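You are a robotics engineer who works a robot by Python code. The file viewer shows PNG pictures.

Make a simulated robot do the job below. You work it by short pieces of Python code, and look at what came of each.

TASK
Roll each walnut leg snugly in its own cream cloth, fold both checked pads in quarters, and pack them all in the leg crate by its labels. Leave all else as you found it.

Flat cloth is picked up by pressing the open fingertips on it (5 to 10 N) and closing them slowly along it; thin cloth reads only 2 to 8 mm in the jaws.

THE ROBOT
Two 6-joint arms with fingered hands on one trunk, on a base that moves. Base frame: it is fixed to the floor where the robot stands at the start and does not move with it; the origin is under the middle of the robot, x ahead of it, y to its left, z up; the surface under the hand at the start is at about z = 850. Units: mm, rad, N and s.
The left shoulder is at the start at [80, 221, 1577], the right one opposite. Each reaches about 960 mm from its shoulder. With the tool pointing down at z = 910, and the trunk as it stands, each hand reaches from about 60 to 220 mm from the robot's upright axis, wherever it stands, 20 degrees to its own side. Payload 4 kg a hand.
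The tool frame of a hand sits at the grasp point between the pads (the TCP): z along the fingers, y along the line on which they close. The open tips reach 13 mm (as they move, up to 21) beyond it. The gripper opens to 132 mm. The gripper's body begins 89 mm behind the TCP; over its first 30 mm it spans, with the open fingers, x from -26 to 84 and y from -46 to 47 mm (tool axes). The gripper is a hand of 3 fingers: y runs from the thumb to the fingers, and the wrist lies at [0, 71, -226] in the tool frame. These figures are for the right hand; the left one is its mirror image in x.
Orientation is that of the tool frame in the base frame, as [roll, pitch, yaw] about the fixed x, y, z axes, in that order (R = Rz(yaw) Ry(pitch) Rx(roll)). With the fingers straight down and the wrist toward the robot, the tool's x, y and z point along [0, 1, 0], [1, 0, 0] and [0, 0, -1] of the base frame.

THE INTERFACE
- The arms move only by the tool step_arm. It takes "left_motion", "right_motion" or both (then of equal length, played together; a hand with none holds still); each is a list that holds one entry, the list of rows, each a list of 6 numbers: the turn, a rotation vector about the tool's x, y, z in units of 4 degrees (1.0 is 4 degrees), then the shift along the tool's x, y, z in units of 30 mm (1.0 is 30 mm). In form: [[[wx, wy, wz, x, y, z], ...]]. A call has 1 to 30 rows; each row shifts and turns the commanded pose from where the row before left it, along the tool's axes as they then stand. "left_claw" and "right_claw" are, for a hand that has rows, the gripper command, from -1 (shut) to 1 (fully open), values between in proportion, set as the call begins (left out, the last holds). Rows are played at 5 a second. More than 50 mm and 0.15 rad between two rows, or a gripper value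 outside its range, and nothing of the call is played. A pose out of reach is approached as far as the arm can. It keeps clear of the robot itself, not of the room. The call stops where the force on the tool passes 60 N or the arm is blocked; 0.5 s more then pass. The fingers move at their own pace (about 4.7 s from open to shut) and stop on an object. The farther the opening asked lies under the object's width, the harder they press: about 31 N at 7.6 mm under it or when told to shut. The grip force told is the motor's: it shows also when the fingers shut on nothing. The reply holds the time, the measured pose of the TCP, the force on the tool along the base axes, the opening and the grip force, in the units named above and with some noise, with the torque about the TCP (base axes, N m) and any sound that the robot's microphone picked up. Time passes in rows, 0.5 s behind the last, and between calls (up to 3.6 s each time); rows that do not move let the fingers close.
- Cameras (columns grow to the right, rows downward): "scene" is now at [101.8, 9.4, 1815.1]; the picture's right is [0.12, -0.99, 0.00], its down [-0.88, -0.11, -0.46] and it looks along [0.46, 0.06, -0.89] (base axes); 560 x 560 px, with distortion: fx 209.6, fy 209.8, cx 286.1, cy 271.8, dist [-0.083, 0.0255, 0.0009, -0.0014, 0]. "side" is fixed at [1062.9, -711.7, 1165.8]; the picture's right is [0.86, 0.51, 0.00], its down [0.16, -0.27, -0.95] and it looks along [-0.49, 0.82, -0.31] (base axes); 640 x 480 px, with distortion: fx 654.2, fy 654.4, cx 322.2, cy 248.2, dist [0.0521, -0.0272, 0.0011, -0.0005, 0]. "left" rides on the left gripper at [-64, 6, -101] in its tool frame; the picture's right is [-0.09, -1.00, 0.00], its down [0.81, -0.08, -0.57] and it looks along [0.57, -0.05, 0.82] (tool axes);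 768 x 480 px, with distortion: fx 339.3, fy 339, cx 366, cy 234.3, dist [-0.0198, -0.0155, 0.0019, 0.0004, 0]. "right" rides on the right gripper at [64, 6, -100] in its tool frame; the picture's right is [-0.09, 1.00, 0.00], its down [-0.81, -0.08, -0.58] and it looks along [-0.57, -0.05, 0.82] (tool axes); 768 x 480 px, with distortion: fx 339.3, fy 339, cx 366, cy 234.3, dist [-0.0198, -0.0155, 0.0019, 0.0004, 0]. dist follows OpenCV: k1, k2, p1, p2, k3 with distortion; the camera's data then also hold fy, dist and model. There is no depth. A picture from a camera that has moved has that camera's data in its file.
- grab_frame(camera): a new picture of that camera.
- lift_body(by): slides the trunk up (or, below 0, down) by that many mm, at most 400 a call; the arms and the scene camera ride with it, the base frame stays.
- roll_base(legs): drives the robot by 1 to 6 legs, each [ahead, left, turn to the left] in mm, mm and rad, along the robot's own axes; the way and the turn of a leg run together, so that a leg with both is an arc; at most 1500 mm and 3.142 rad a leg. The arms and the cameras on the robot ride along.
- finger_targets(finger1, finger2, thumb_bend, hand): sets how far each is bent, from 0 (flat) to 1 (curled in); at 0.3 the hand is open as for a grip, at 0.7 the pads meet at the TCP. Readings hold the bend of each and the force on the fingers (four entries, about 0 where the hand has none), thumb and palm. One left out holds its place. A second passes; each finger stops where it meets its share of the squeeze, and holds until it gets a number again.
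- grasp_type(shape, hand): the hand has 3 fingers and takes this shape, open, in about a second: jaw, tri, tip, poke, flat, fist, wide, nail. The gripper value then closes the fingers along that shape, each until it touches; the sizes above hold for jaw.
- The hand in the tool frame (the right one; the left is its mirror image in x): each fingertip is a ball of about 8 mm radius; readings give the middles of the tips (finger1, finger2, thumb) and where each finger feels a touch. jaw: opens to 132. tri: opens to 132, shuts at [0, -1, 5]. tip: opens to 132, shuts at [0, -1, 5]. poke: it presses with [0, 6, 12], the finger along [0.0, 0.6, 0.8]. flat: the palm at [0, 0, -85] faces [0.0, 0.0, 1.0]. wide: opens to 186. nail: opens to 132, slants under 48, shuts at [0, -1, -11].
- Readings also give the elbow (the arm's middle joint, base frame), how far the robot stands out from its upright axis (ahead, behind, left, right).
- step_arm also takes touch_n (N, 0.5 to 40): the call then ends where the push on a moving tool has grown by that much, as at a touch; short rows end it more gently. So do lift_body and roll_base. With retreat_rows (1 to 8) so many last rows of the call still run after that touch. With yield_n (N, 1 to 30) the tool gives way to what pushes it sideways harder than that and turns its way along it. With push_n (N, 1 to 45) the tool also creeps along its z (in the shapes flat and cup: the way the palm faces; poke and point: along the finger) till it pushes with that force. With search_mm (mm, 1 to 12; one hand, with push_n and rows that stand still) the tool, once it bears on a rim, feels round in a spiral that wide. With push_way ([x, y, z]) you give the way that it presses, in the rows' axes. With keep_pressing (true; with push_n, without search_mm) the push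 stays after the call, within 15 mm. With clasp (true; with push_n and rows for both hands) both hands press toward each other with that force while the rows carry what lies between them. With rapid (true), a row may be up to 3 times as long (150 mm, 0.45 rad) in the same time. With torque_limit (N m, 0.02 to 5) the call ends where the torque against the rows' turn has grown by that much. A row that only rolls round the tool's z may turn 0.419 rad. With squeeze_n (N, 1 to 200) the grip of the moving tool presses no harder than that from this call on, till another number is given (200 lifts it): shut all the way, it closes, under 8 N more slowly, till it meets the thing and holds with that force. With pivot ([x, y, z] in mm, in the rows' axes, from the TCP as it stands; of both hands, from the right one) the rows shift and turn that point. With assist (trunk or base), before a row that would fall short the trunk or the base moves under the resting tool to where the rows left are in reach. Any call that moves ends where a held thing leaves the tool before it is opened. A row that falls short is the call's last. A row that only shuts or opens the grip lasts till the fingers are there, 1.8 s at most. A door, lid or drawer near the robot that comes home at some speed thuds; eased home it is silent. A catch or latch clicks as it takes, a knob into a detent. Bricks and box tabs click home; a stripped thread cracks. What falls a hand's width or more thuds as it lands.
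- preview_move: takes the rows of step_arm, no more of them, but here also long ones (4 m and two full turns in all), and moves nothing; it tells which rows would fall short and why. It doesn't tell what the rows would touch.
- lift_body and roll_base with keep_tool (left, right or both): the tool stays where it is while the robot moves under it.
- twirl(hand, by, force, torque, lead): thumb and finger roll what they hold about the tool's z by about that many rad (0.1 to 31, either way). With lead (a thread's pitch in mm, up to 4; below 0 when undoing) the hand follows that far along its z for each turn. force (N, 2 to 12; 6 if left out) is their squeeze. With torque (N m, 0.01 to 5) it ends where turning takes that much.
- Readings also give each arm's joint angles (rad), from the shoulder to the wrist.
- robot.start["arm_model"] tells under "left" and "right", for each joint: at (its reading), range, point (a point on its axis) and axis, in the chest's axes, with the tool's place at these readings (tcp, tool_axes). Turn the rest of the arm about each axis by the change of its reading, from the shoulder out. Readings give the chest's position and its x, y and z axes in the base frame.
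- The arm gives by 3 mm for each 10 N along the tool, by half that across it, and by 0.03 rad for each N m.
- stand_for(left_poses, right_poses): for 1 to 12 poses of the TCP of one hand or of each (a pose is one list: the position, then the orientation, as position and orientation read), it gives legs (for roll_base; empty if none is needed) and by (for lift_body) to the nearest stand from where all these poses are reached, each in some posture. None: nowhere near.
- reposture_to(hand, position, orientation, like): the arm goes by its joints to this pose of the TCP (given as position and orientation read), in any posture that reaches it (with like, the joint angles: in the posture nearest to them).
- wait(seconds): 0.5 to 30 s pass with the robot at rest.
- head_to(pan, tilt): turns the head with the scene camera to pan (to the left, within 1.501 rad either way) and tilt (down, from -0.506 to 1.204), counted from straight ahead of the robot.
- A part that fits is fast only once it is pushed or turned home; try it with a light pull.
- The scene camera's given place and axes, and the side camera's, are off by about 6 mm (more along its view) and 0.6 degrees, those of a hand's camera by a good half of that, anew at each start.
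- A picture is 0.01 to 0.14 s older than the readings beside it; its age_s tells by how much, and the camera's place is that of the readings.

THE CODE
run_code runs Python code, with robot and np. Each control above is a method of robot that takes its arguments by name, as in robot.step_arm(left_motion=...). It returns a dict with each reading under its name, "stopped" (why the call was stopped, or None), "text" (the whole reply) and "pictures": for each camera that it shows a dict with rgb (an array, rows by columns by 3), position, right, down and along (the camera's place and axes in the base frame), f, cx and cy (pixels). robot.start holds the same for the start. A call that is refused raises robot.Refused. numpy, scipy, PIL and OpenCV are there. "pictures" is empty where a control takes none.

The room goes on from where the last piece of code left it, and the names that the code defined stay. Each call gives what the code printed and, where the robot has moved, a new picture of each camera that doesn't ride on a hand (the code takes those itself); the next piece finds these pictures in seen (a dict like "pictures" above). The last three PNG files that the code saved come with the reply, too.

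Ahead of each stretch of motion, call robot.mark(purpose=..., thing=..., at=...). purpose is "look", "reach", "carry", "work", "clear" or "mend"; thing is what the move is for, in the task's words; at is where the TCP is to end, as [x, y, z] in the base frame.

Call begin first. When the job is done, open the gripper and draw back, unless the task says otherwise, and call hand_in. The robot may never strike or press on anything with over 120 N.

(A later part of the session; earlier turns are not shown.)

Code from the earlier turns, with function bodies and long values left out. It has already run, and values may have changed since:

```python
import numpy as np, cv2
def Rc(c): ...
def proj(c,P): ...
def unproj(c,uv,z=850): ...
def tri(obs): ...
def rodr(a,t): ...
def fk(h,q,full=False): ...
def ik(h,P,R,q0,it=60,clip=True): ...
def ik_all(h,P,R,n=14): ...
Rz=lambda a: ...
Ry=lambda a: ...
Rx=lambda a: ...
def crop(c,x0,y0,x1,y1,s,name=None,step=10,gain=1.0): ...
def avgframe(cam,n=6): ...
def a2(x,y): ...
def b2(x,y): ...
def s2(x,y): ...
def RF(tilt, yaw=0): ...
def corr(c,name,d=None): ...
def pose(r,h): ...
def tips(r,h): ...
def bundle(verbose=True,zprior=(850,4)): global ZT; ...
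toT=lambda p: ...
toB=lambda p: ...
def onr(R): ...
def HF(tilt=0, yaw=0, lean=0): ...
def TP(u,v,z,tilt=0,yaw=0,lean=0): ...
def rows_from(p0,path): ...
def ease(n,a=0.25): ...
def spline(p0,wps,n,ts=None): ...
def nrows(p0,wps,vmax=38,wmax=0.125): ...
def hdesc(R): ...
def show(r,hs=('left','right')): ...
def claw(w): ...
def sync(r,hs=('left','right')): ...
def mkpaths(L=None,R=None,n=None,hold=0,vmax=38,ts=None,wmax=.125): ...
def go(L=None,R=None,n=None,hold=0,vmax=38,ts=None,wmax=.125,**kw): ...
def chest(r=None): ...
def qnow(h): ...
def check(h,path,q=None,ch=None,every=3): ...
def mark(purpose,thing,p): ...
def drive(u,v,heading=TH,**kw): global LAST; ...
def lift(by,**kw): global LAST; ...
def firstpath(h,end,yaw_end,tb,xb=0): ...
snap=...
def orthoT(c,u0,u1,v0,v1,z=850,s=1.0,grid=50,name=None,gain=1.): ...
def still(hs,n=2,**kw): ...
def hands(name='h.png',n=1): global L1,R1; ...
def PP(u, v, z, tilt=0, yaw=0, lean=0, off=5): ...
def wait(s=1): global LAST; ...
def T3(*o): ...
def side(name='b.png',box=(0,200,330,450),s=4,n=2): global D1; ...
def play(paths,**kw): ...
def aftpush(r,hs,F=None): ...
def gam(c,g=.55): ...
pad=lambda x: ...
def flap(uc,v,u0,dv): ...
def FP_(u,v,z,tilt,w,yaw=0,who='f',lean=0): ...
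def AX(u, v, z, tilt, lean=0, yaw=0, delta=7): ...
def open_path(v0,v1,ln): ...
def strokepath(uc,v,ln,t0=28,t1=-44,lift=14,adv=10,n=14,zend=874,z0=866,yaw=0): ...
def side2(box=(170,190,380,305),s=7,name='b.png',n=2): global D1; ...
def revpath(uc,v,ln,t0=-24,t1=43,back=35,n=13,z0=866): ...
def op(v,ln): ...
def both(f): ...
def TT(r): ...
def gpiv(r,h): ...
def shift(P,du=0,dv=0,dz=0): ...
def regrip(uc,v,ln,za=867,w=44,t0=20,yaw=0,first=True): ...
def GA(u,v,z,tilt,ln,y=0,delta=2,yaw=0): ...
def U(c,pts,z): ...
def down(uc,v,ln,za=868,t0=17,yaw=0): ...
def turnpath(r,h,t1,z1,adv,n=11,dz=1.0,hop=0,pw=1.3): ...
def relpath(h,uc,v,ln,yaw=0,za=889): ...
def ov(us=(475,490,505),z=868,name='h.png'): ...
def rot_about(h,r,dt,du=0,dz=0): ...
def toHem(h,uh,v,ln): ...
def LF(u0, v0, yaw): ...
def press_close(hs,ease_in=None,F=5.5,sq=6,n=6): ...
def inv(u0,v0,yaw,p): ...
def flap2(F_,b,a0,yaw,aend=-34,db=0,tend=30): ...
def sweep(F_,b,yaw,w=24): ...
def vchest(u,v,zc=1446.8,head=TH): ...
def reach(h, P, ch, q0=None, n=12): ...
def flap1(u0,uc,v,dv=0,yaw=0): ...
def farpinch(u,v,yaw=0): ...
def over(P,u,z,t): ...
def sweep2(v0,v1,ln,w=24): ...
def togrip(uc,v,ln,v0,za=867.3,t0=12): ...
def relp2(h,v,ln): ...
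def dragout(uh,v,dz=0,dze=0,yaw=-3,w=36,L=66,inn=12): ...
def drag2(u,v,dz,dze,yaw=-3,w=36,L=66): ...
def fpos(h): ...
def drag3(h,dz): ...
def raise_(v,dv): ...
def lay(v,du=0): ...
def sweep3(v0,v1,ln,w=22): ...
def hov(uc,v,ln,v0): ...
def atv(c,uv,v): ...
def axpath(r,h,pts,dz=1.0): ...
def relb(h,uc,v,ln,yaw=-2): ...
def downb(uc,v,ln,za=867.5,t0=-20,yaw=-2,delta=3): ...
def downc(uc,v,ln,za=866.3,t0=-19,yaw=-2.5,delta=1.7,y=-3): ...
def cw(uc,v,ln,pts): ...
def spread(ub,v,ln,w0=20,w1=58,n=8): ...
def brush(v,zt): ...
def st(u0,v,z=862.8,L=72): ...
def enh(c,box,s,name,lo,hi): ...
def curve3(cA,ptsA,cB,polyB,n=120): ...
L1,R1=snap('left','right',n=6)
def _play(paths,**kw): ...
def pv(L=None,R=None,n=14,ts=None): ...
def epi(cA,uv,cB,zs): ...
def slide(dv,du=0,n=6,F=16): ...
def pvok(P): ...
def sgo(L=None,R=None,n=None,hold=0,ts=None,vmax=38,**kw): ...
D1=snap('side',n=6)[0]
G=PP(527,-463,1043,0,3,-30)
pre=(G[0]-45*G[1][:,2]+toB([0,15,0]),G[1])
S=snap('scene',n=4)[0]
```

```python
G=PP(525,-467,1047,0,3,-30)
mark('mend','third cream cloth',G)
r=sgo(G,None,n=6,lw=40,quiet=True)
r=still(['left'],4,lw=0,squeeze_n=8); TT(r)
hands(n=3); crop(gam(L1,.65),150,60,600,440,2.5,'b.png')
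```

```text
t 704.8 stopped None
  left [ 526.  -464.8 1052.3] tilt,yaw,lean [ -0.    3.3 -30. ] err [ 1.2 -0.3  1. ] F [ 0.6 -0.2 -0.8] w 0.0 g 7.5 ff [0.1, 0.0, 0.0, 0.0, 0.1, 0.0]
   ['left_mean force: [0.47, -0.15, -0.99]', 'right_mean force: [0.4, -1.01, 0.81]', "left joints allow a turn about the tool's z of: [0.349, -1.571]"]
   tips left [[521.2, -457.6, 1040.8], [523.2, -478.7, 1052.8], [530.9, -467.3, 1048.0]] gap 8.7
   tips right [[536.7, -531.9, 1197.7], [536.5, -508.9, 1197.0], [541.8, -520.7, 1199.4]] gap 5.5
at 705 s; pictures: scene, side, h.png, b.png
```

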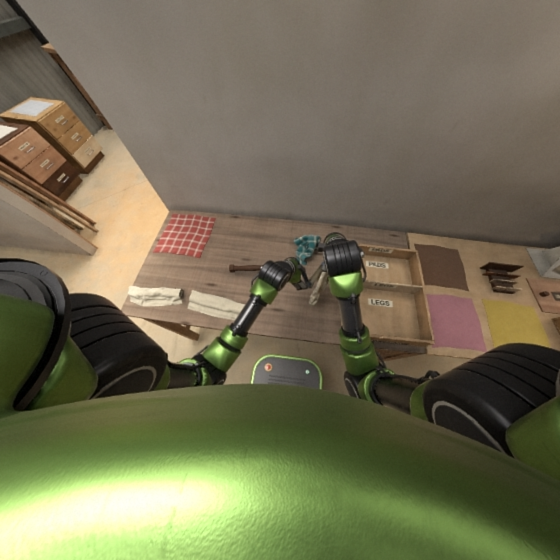

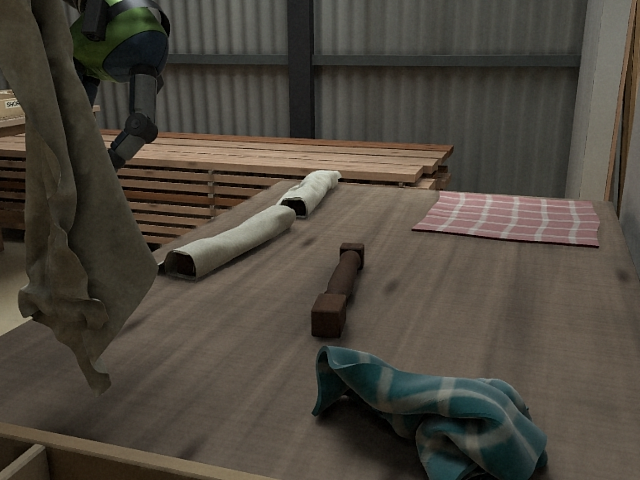

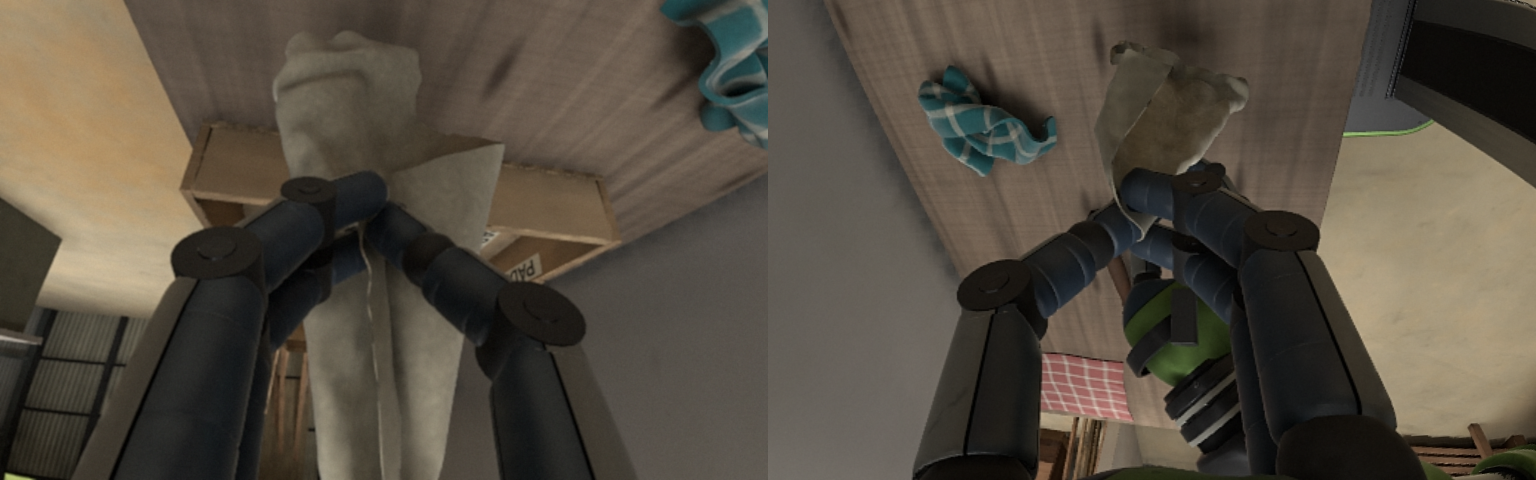

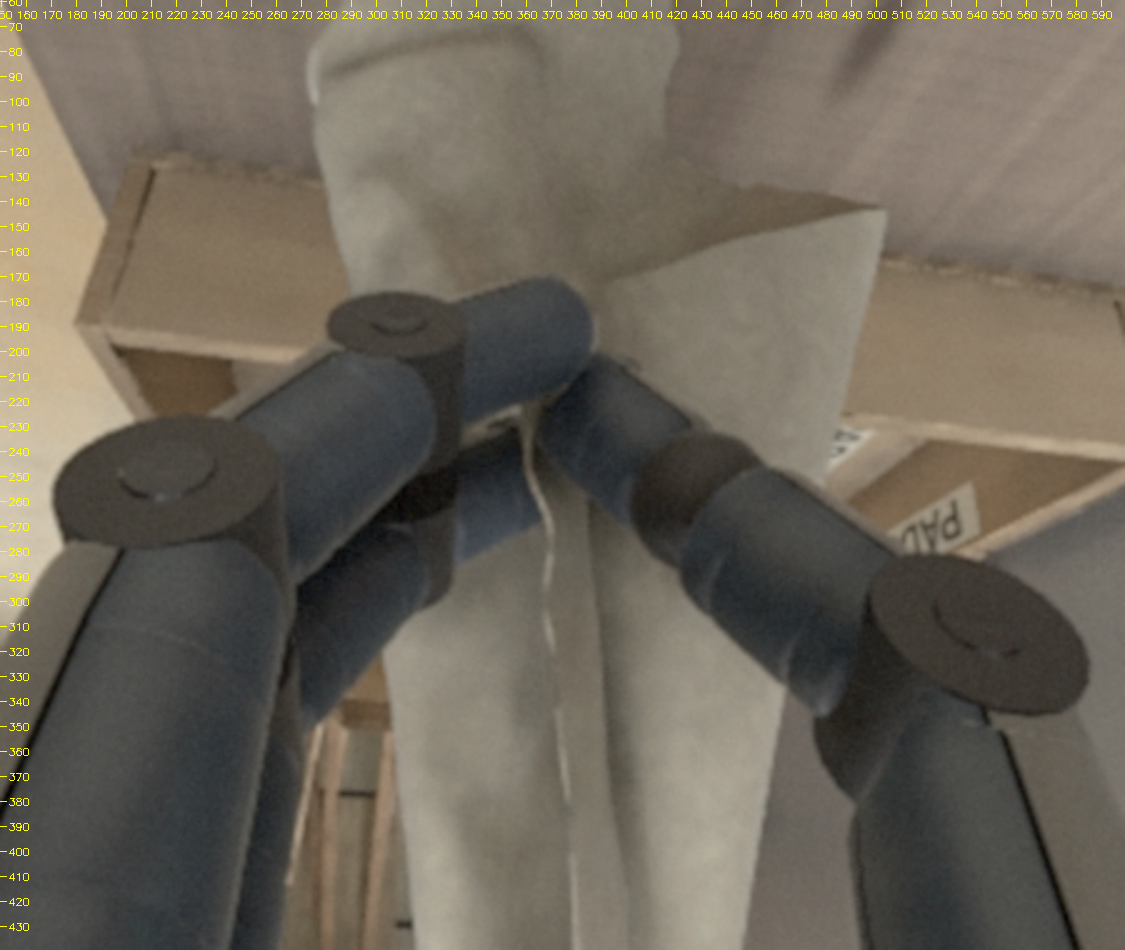

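```python
import inspect
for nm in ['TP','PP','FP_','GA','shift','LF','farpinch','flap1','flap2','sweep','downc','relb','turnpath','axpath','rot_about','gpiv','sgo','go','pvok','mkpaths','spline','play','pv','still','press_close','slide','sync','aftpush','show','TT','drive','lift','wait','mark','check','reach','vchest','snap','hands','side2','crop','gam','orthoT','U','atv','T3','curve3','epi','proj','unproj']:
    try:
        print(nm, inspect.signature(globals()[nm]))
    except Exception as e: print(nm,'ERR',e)
hands('h.png',2)
S1=snap('scene',n=3); D1=snap('side',n=3)
print(type(S1))
```

```text
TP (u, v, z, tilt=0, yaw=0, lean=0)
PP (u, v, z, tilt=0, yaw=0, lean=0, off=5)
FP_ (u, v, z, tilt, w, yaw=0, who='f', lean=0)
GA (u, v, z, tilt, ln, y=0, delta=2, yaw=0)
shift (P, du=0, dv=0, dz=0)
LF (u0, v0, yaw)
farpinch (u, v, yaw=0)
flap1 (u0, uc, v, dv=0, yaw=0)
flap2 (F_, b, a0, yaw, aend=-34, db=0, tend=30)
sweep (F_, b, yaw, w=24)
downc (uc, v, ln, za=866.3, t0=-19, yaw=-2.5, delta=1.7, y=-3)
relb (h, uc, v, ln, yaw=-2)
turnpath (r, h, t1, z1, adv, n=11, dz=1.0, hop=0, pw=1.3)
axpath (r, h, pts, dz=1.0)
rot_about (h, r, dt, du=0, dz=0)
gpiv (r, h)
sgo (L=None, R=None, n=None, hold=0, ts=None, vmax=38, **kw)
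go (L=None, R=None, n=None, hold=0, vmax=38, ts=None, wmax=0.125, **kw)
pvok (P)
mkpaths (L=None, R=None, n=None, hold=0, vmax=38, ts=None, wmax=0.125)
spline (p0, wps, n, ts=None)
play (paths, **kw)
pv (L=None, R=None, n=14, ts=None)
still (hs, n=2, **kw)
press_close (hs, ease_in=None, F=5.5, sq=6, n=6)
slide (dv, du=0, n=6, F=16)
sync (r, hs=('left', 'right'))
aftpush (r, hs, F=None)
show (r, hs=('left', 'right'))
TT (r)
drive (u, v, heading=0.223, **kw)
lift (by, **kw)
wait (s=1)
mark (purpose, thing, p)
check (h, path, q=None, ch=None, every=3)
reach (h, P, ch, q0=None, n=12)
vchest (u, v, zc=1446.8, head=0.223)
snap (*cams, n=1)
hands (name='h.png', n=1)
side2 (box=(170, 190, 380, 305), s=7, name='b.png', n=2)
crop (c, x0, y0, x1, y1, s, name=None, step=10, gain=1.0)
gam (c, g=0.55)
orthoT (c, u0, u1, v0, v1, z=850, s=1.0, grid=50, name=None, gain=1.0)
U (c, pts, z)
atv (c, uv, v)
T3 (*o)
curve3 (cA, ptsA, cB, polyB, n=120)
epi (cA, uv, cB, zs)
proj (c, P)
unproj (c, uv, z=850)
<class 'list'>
at 705 s; pictures: h.png
```

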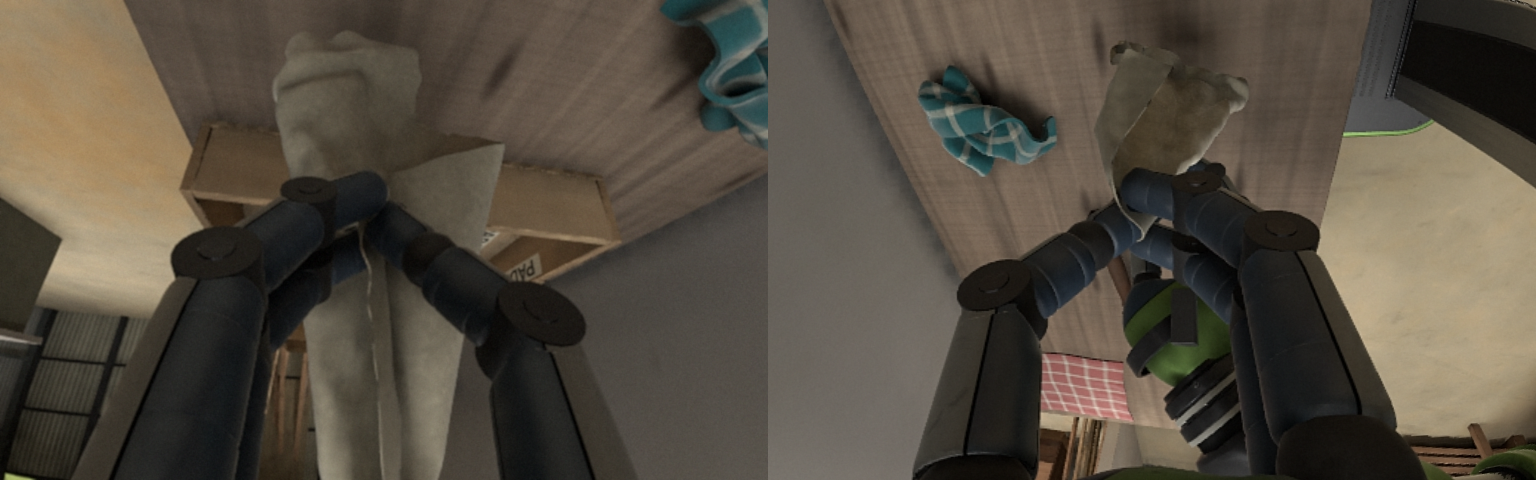

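```python
from PIL import Image
S1,D1=snap('scene','side',n=3)
print(type(S1))
Image.fromarray(gam(D1,0.8)['rgb'] if isinstance(gam(D1,0.8),dict) else gam(D1,0.8)).resize((1280,960),Image.BICUBIC).save('a.png')
Image.fromarray(S1['rgb']).resize((1120,1120),Image.BICUBIC).save('b.png')
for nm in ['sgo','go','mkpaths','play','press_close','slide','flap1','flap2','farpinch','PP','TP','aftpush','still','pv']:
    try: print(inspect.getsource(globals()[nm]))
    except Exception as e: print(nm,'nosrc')
```

```text
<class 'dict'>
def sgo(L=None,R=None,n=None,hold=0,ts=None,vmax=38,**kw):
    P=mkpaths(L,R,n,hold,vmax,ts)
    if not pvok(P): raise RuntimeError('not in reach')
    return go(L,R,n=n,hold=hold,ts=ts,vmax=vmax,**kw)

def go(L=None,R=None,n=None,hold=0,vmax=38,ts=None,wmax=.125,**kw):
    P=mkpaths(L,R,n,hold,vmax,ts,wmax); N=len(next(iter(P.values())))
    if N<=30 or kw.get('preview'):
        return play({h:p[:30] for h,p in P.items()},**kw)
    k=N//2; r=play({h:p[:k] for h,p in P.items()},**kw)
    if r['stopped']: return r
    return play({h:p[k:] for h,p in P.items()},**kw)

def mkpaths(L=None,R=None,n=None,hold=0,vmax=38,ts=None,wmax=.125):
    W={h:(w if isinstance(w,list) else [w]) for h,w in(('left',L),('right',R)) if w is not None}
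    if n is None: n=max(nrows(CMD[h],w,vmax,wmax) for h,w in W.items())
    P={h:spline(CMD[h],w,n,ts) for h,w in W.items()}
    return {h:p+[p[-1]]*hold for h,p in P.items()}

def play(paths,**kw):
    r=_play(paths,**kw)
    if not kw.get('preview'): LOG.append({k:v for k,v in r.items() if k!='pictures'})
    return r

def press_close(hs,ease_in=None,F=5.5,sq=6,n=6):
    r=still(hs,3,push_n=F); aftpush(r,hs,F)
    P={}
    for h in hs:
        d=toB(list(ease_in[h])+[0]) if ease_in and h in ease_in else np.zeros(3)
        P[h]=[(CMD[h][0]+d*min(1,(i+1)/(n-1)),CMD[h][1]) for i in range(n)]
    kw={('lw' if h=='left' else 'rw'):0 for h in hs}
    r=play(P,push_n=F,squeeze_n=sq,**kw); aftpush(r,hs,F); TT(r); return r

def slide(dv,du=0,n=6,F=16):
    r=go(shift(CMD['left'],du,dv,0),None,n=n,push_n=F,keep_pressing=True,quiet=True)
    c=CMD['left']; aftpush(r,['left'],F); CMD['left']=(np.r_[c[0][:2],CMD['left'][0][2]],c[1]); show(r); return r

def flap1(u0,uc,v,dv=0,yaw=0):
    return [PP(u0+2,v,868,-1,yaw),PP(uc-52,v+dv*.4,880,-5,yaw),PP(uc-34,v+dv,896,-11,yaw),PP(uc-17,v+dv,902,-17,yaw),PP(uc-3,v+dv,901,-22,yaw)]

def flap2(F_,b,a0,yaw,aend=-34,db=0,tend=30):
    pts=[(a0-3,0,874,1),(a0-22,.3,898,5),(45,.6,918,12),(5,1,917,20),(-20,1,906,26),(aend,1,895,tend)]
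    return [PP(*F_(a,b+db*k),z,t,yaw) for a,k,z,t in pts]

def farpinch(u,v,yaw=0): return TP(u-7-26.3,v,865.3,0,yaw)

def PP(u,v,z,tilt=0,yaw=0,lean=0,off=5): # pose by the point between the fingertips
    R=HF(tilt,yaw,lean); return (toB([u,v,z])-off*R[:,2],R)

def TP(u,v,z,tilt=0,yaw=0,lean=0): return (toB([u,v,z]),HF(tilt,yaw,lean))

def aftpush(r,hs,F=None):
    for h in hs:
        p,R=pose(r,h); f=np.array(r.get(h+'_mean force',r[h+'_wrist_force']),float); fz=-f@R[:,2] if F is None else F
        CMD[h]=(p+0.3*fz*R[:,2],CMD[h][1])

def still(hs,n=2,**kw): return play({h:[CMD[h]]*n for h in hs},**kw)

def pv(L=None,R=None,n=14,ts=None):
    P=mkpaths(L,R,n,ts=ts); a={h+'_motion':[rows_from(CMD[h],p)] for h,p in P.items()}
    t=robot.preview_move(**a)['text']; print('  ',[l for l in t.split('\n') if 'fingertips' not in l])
at 705 s; pictures: a.png, b.png
```

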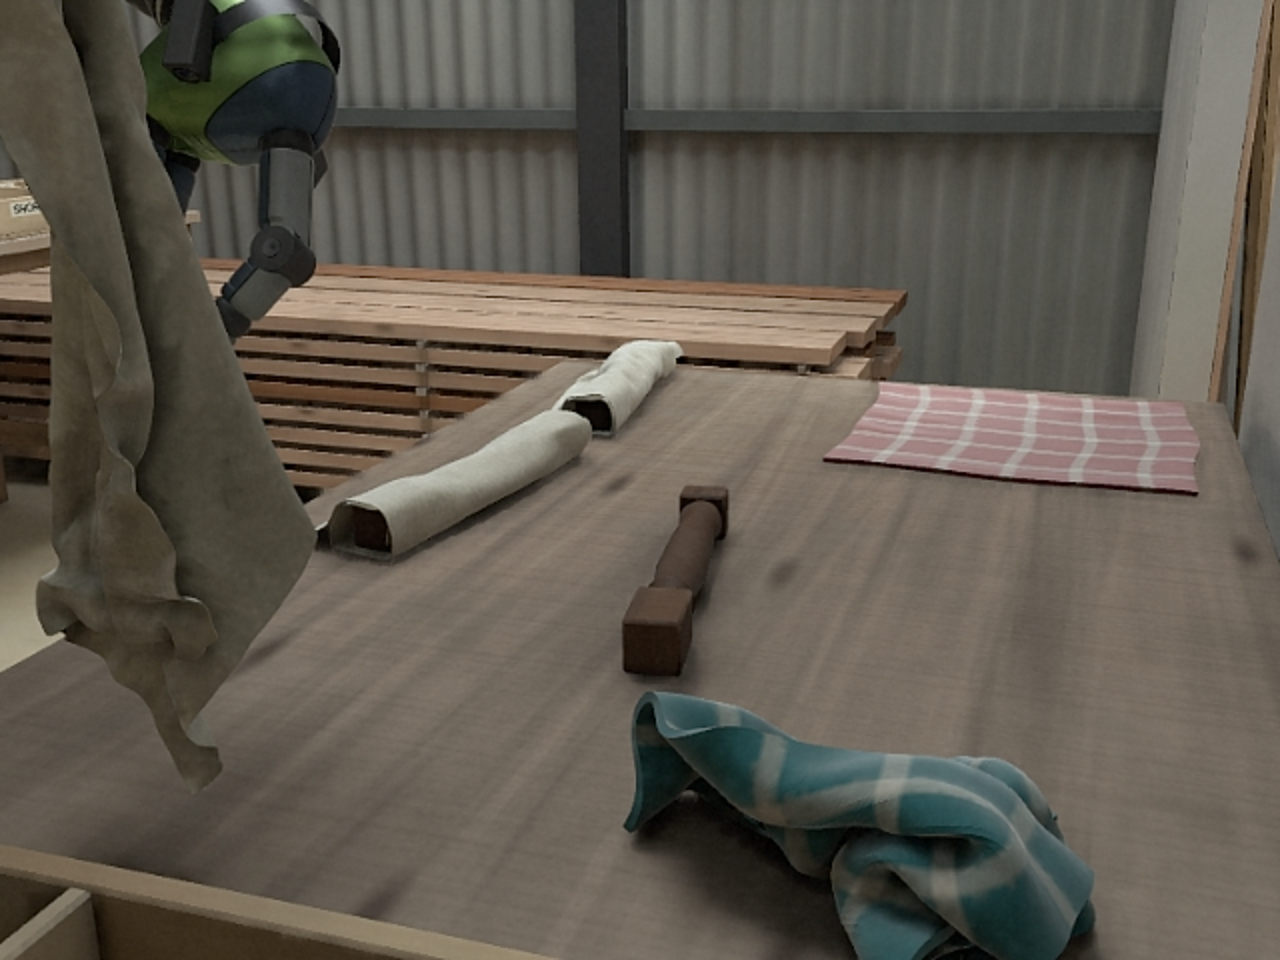

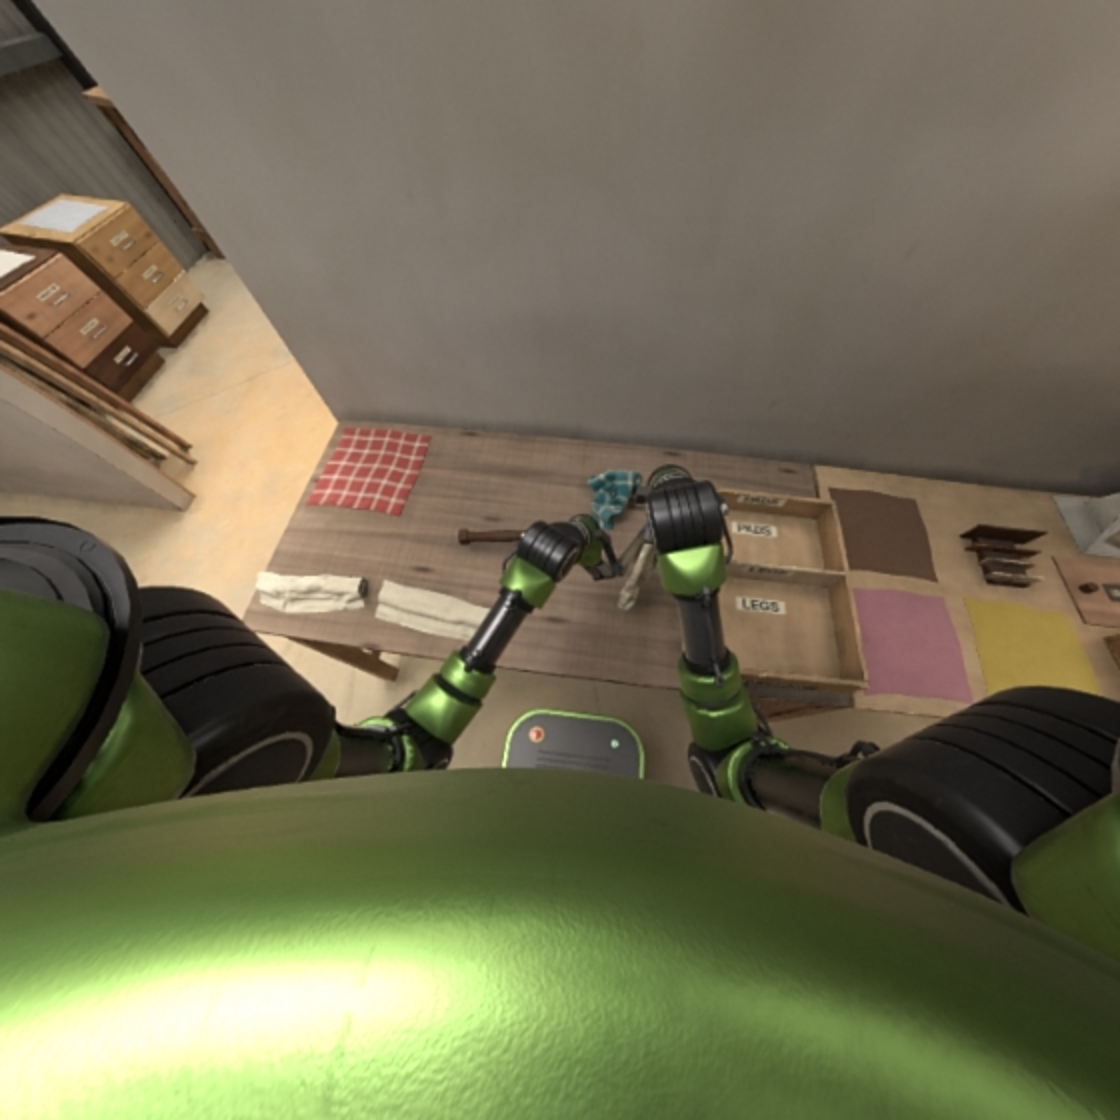

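```python
Lp=[PP(533,-408,1092,5,3,-16),PP(540,-378,1160,10,2,0)]
Rp=[PP(540,-529,1178,10,-1),PP(540,-538,1160,10,-1)]
mark('work','third cream cloth',Lp[-1])
r=sgo(Lp,Rp,n=9,hold=2)
hands('h.png',2)
D1,=snap('side',n=3)
Image.fromarray(gam(D1,0.8)['rgb']).resize((1280,960),Image.BICUBIC).save('a.png')
```

```text
t 707.5 stopped None
  left [ 539.5 -378.7 1165.5] tilt,yaw,lean [10.1  2.5 -0. ] err [ 0.4 -0.7  0.6] F [-0.1 -0.7 -0.6] w 0.0 g 7.8 ff [0.1, 0.0, 0.1, 0.1, 0.0, 0.0]
  right [ 538.3 -538.1 1165.7] tilt,yaw,lean [ 9.8 -0.9  0.1] err [-0.8 -0.1  0.8] F [ 0.3 -0.6  1.1] w 0.0 g 28.1 ff [0.0, 0.0, 0.1, 0.0, 0.0, 0.1]
   ['left_mean force: [0.05, -0.74, -0.9]', 'right_mean force: [0.6, -0.38, 1.18]', "left joints allow a turn about the tool's z of: [0.175, -1.047]", "right joints allow a turn about the tool's z of: [1.047, -0.175]"]
at 708 s; pictures: scene, side, h.png, a.png
```

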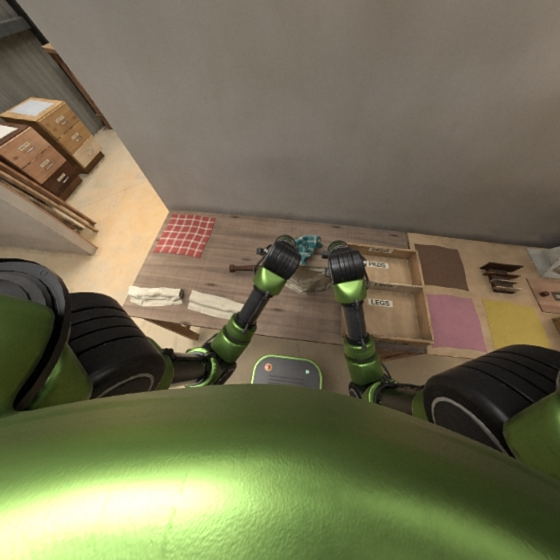

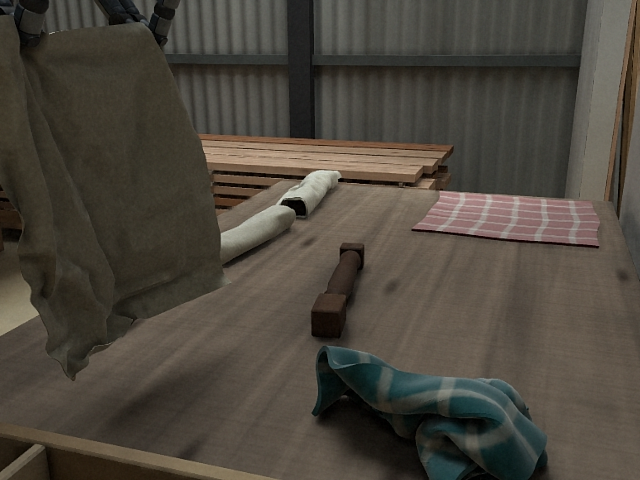

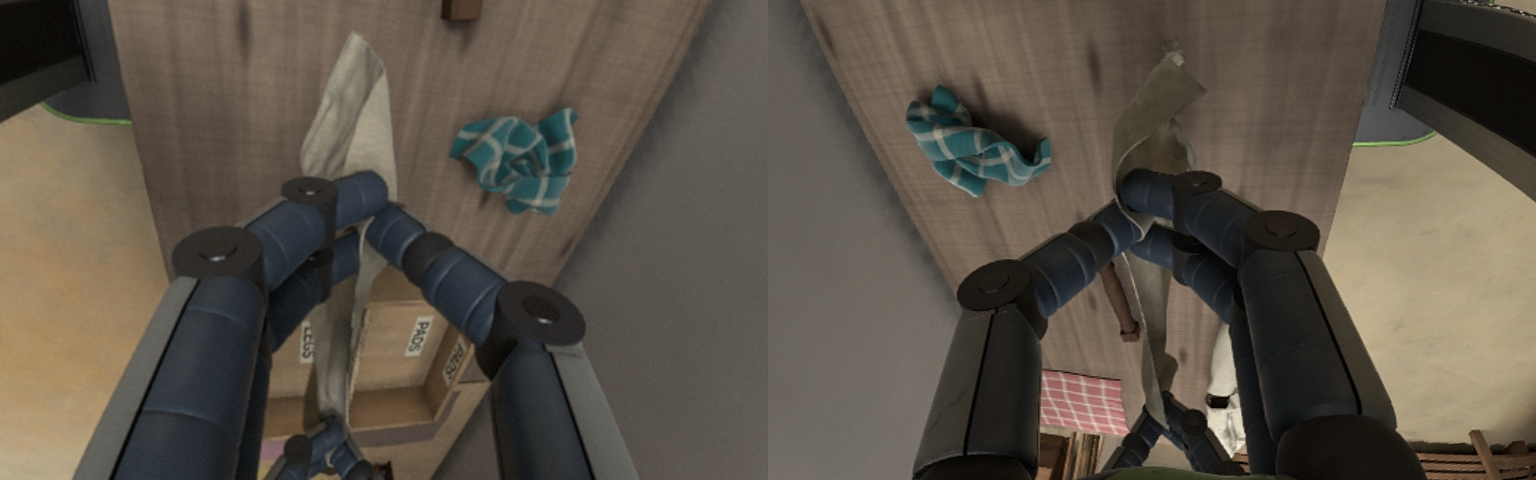

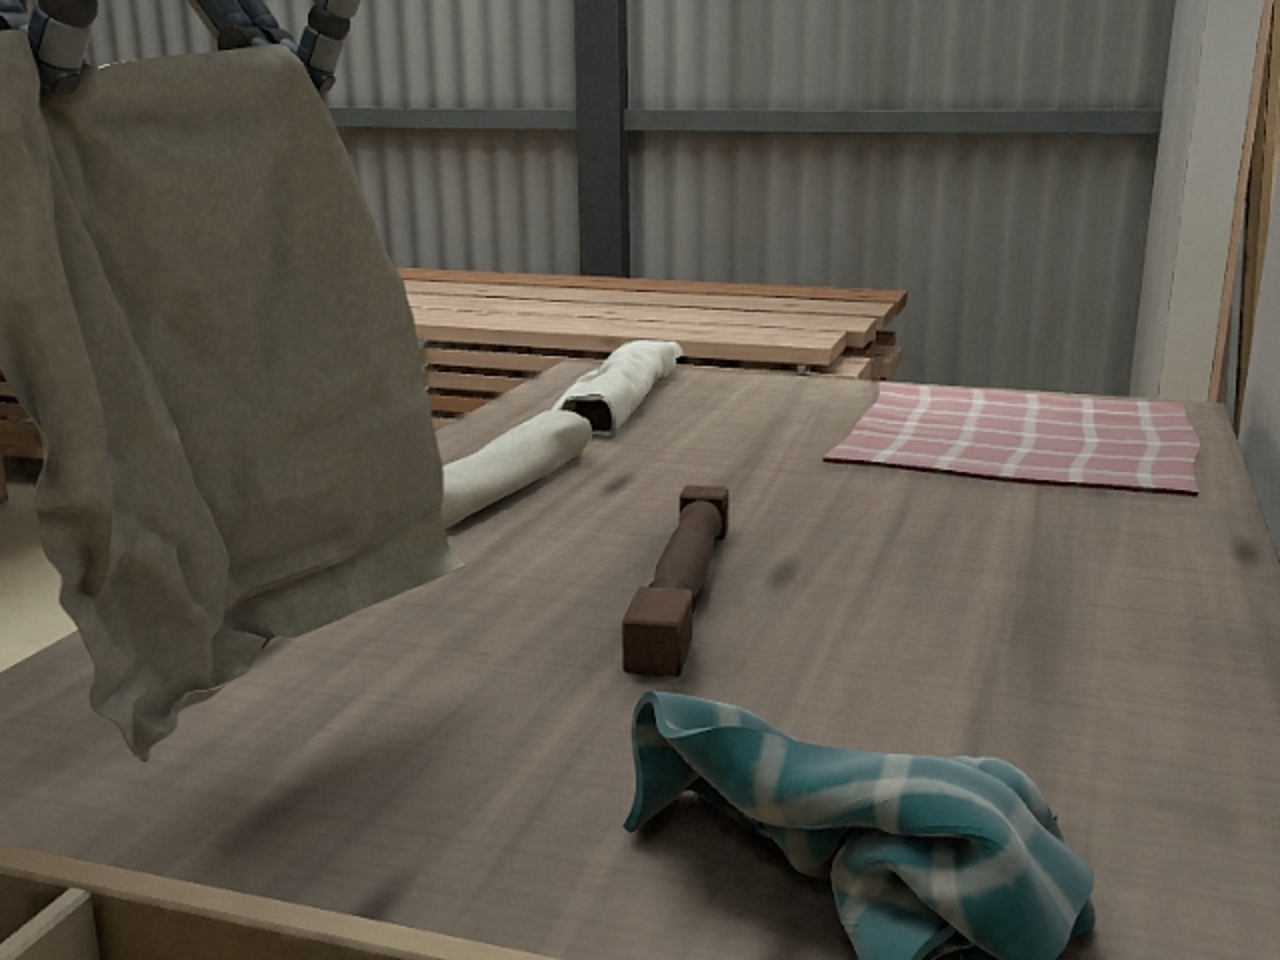

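```python
print(toT(HF(20,0,0)[:,2]))
print('bottom left corner',T3((L1,(355,33)),(D1,(232,283))))
print('bottom right',T3((R1,(1175-768,43)),(D1,(71.5,380))))
crop(R1,320,20,480,260,4,'a.png')
def both(pts,vl,vr,yl=2,yr=-1):
    return [PP(u,vl,z,t,yl) for u,z,t in pts],[PP(u,vr,z,t,yr) for u,z,t in pts]
Lp,Rp=both([(610,1160,12),(672,1146,15),(668,1122,17),(638,1102,19),(600,1080,20)],-376,-536)
pv(Lp,Rp,n=18)
for u,z,t in [(420,925,25),(400,900,25),(385,872,25),(385,872,15),(375,870,35)]:
    print(u,z,t,reach('left',PP(u,-376,z,t,2),vchest(77,-429)),reach('right',PP(u,-575,z,t,-3),vchest(77,-429)))
```

```text
[ 0.34  0.   -0.94]
bottom left corner (array([ 575.2, -333.1,  906.6]), array([7.4, 7.4]))
bottom right (array([ 548.8, -562.4,  908.5]), array([9., 9.]))
   ['every row is in reach']
420 925 25 (array([-1.02, -0.49,  2.18, -1.03, -1.17, -1.93]), 0.0) (array([-0.67, -0.68,  2.28, -0.93, -0.84, -2.05]), 0.0)
400 900 25 (array([-1.11, -0.51,  2.13, -1.08, -1.21, -1.8 ]), 0.0) (array([-0.78, -0.72,  2.22, -1.05, -0.88, -1.87]), 0.0)
385 872 25 (array([-1.18, -0.52,  2.05, -1.12, -1.23, -1.69]), 0.0) (array([-0.87, -0.73,  2.14, -1.14, -0.92, -1.71]), 0.0)
385 872 15 (array([-1.03, -0.49,  2.11, -0.88, -1.19, -1.92]), 0.0) (array([-0.67, -0.68,  2.2 , -0.78, -0.87, -2.1 ]), 0.0)
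375 870 35 (array([-1.39, -0.53,  1.96, -1.33, -1.39, -1.47]), 0.0) (array([-1.22, -0.75,  2.05, -1.38, -1.22, -1.37]), 0.0)
at 710 s; pictures: scene, side, a.png
```

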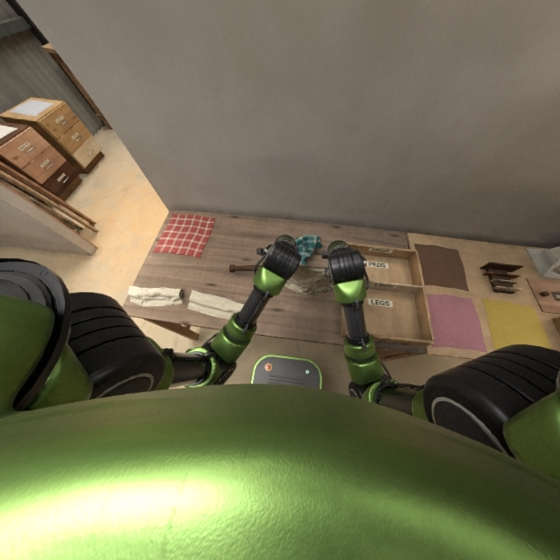

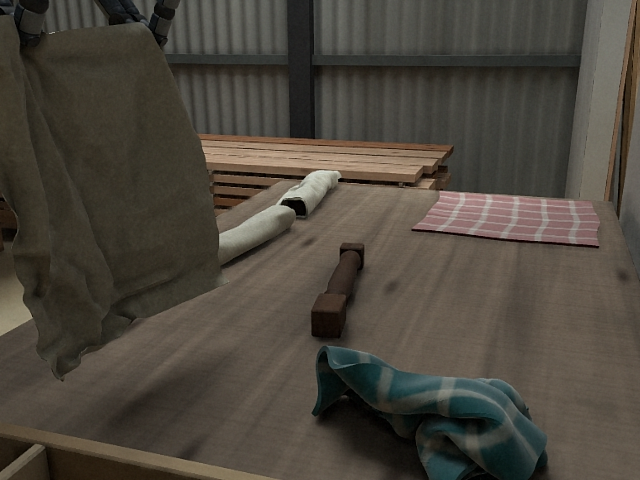

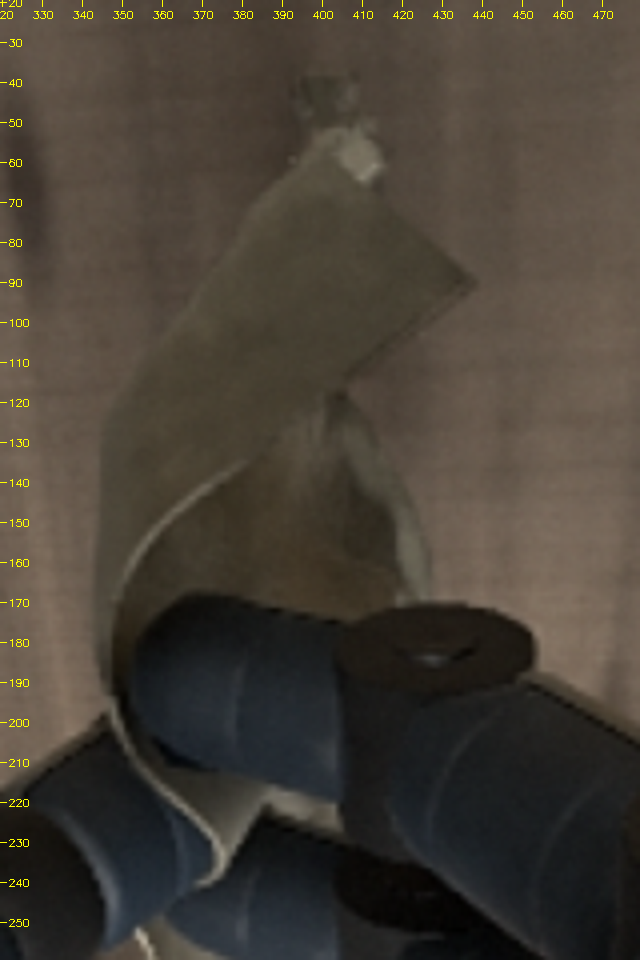

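```python
Lp,Rp=both([(600,1156,12),(655,1140,15),(668,1112,17),(648,1093,19),(606,1072,20)],-388,-550)
mark('work','third cream cloth',Lp[-1])
r=sgo(Lp,Rp,n=17,ts=None)
r=lift(-130,keep_tool='both')
print(r['stopped']); sync(r); show(r)
hands('h.png',2)
D1,=snap('side',n=3)
Image.fromarray(gam(D1,0.8)['rgb']).resize((1280,960),Image.BICUBIC).save('a.png')
```

```text
t 713.7 stopped None
  left [ 605.4 -389.  1077.9] tilt,yaw,lean [20.1  2.3 -0. ] err [ 1.1 -1.   1.2] F [ 0.2 -0.5 -1.4] w 0.0 g 7.5 ff [0.1, 0.0, 0.0, 0.0, 0.0, 0.0]
  right [ 603.4 -550.2 1077.7] tilt,yaw,lean [19.7 -0.9  0.1] err [-0.9 -0.2  1. ] F [ 0.4 -0.7  0.9] w 0.0 g 28.5 ff [0.1, 0.1, 0.0, 0.0, 0.1, 0.1]
   ["left joints allow a turn about the tool's z of: [0.349, -1.571]", "right joints allow a turn about the tool's z of: [1.745, -0.175]"]
t 716.1 stopped None
  left [ 605.2 -389.3 1078.2] tilt,yaw,lean [20.1  2.3 -0. ] err [0. 0. 0.] F [-0.2 -0.5 -0.8] w 0.0 g 7.7 ff [0.0, 0.0, 0.0, 0.0, 0.0, 0.0]
  right [ 603.2 -550.6 1077.9] tilt,yaw,lean [19.7 -0.9  0.1] err [0. 0. 0.] F [ 0.1 -0.2  1. ] w 0.0 g 28.3 ff [0.0, 0.1, 0.1, 0.0, 0.1, 0.1]
chest [175.2, -402.3, 1451.5]
None
t 716.1 stopped None
  left [ 605.2 -389.3 1078.2] tilt,yaw,lean [20.1  2.3 -0. ] err [0. 0. 0.] F [-0.2 -0.5 -0.8] w 0.0 g 7.7 ff [0.0, 0.0, 0.0, 0.0, 0.0, 0.0]
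  right [ 603.2 -550.6 1077.9] tilt,yaw,lean [19.7 -0.9  0.1] err [0. 0. 0.] F [ 0.1 -0.2  1. ] w 0.0 g 28.3 ff [0.0, 0.1, 0.1, 0.0, 0.1, 0.1]
at 716 s; pictures: scene, side, h.png, a.png
```

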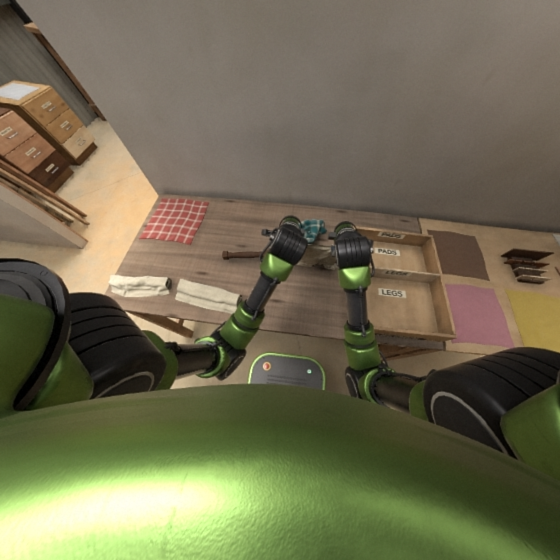

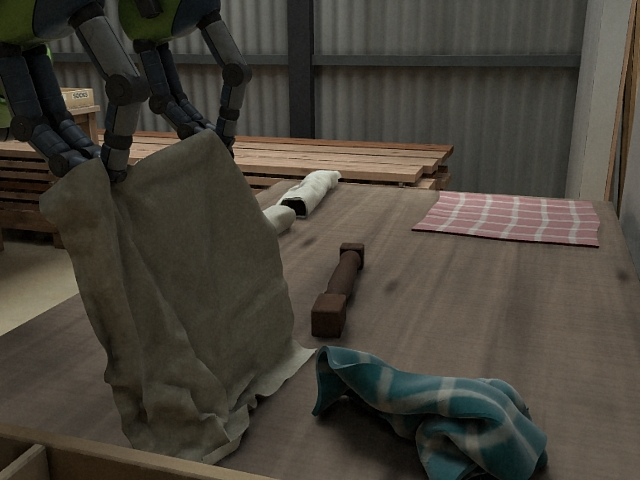

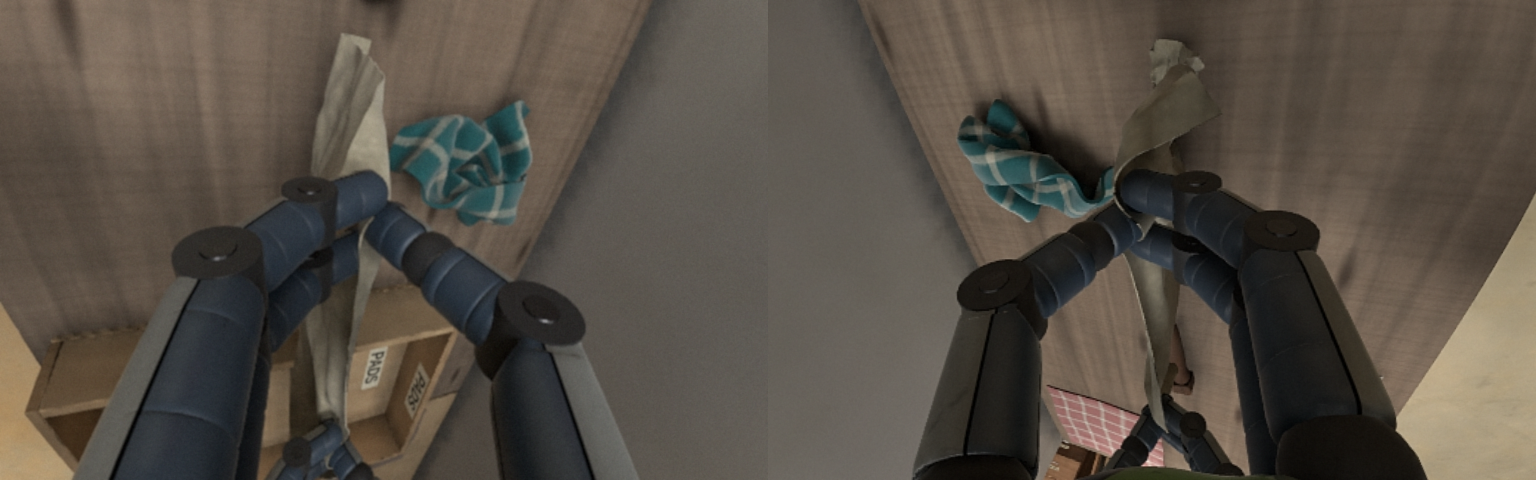

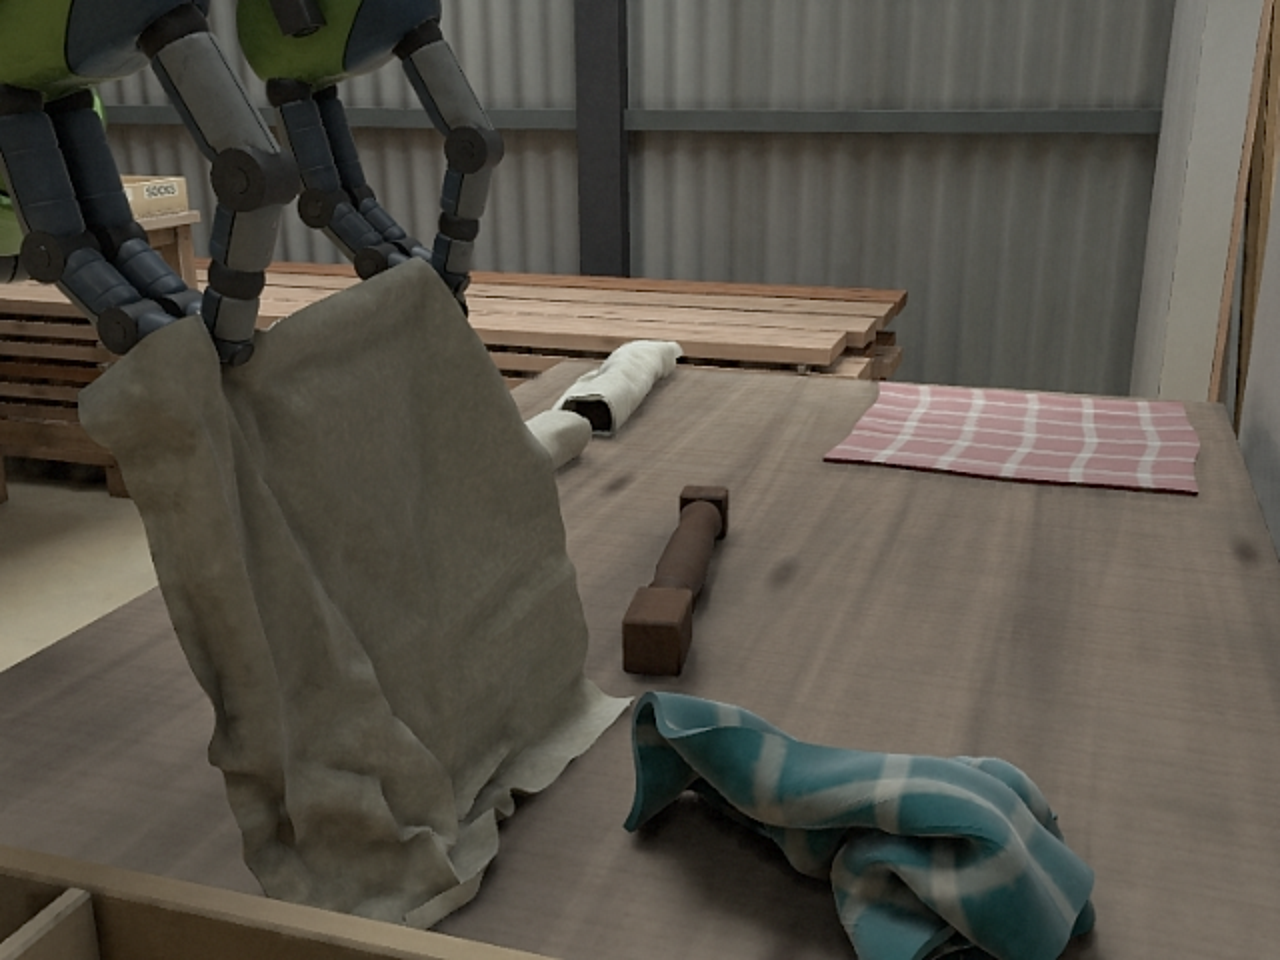

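```python
Lp,Rp=both([(562,1040,21),(508,992,23),(458,944,24),(428,915,25)],-388,-551)
mark('work','third cream cloth',Lp[-1])
r=sgo(Lp,Rp,n=13,hold=1)
hands('h.png',2)
D1,=snap('side',n=3)
Image.fromarray(gam(D1,0.8)['rgb']).resize((1280,960),Image.BICUBIC).save('a.png')
```

```text
t 720.0 stopped None
  left [ 425.1 -387.1  919.1] tilt,yaw,lean [24.6  2.1  0.1] err [-0.8  1.  -0.4] F [-0.  -1.4 -0.9] w 0.0 g 7.5 ff [0.1, 0.1, 0.0, 0.1, 0.0, 0.0]
  right [ 426.4 -550.1  918.7] tilt,yaw,lean [25.  -1.  -0.3] err [ 0.5  0.8 -0.8] F [0.5 0.4 1. ] w 0.0 g 27.7 ff [0.0, 0.1, 0.0, 0.0, 0.0, 0.0]
   ["left joints allow a turn about the tool's z of: [0.698, -1.222]", "right joints allow a turn about the tool's z of: [1.571, -0.349]"]
at 720 s; pictures: scene, side, h.png, a.png
```

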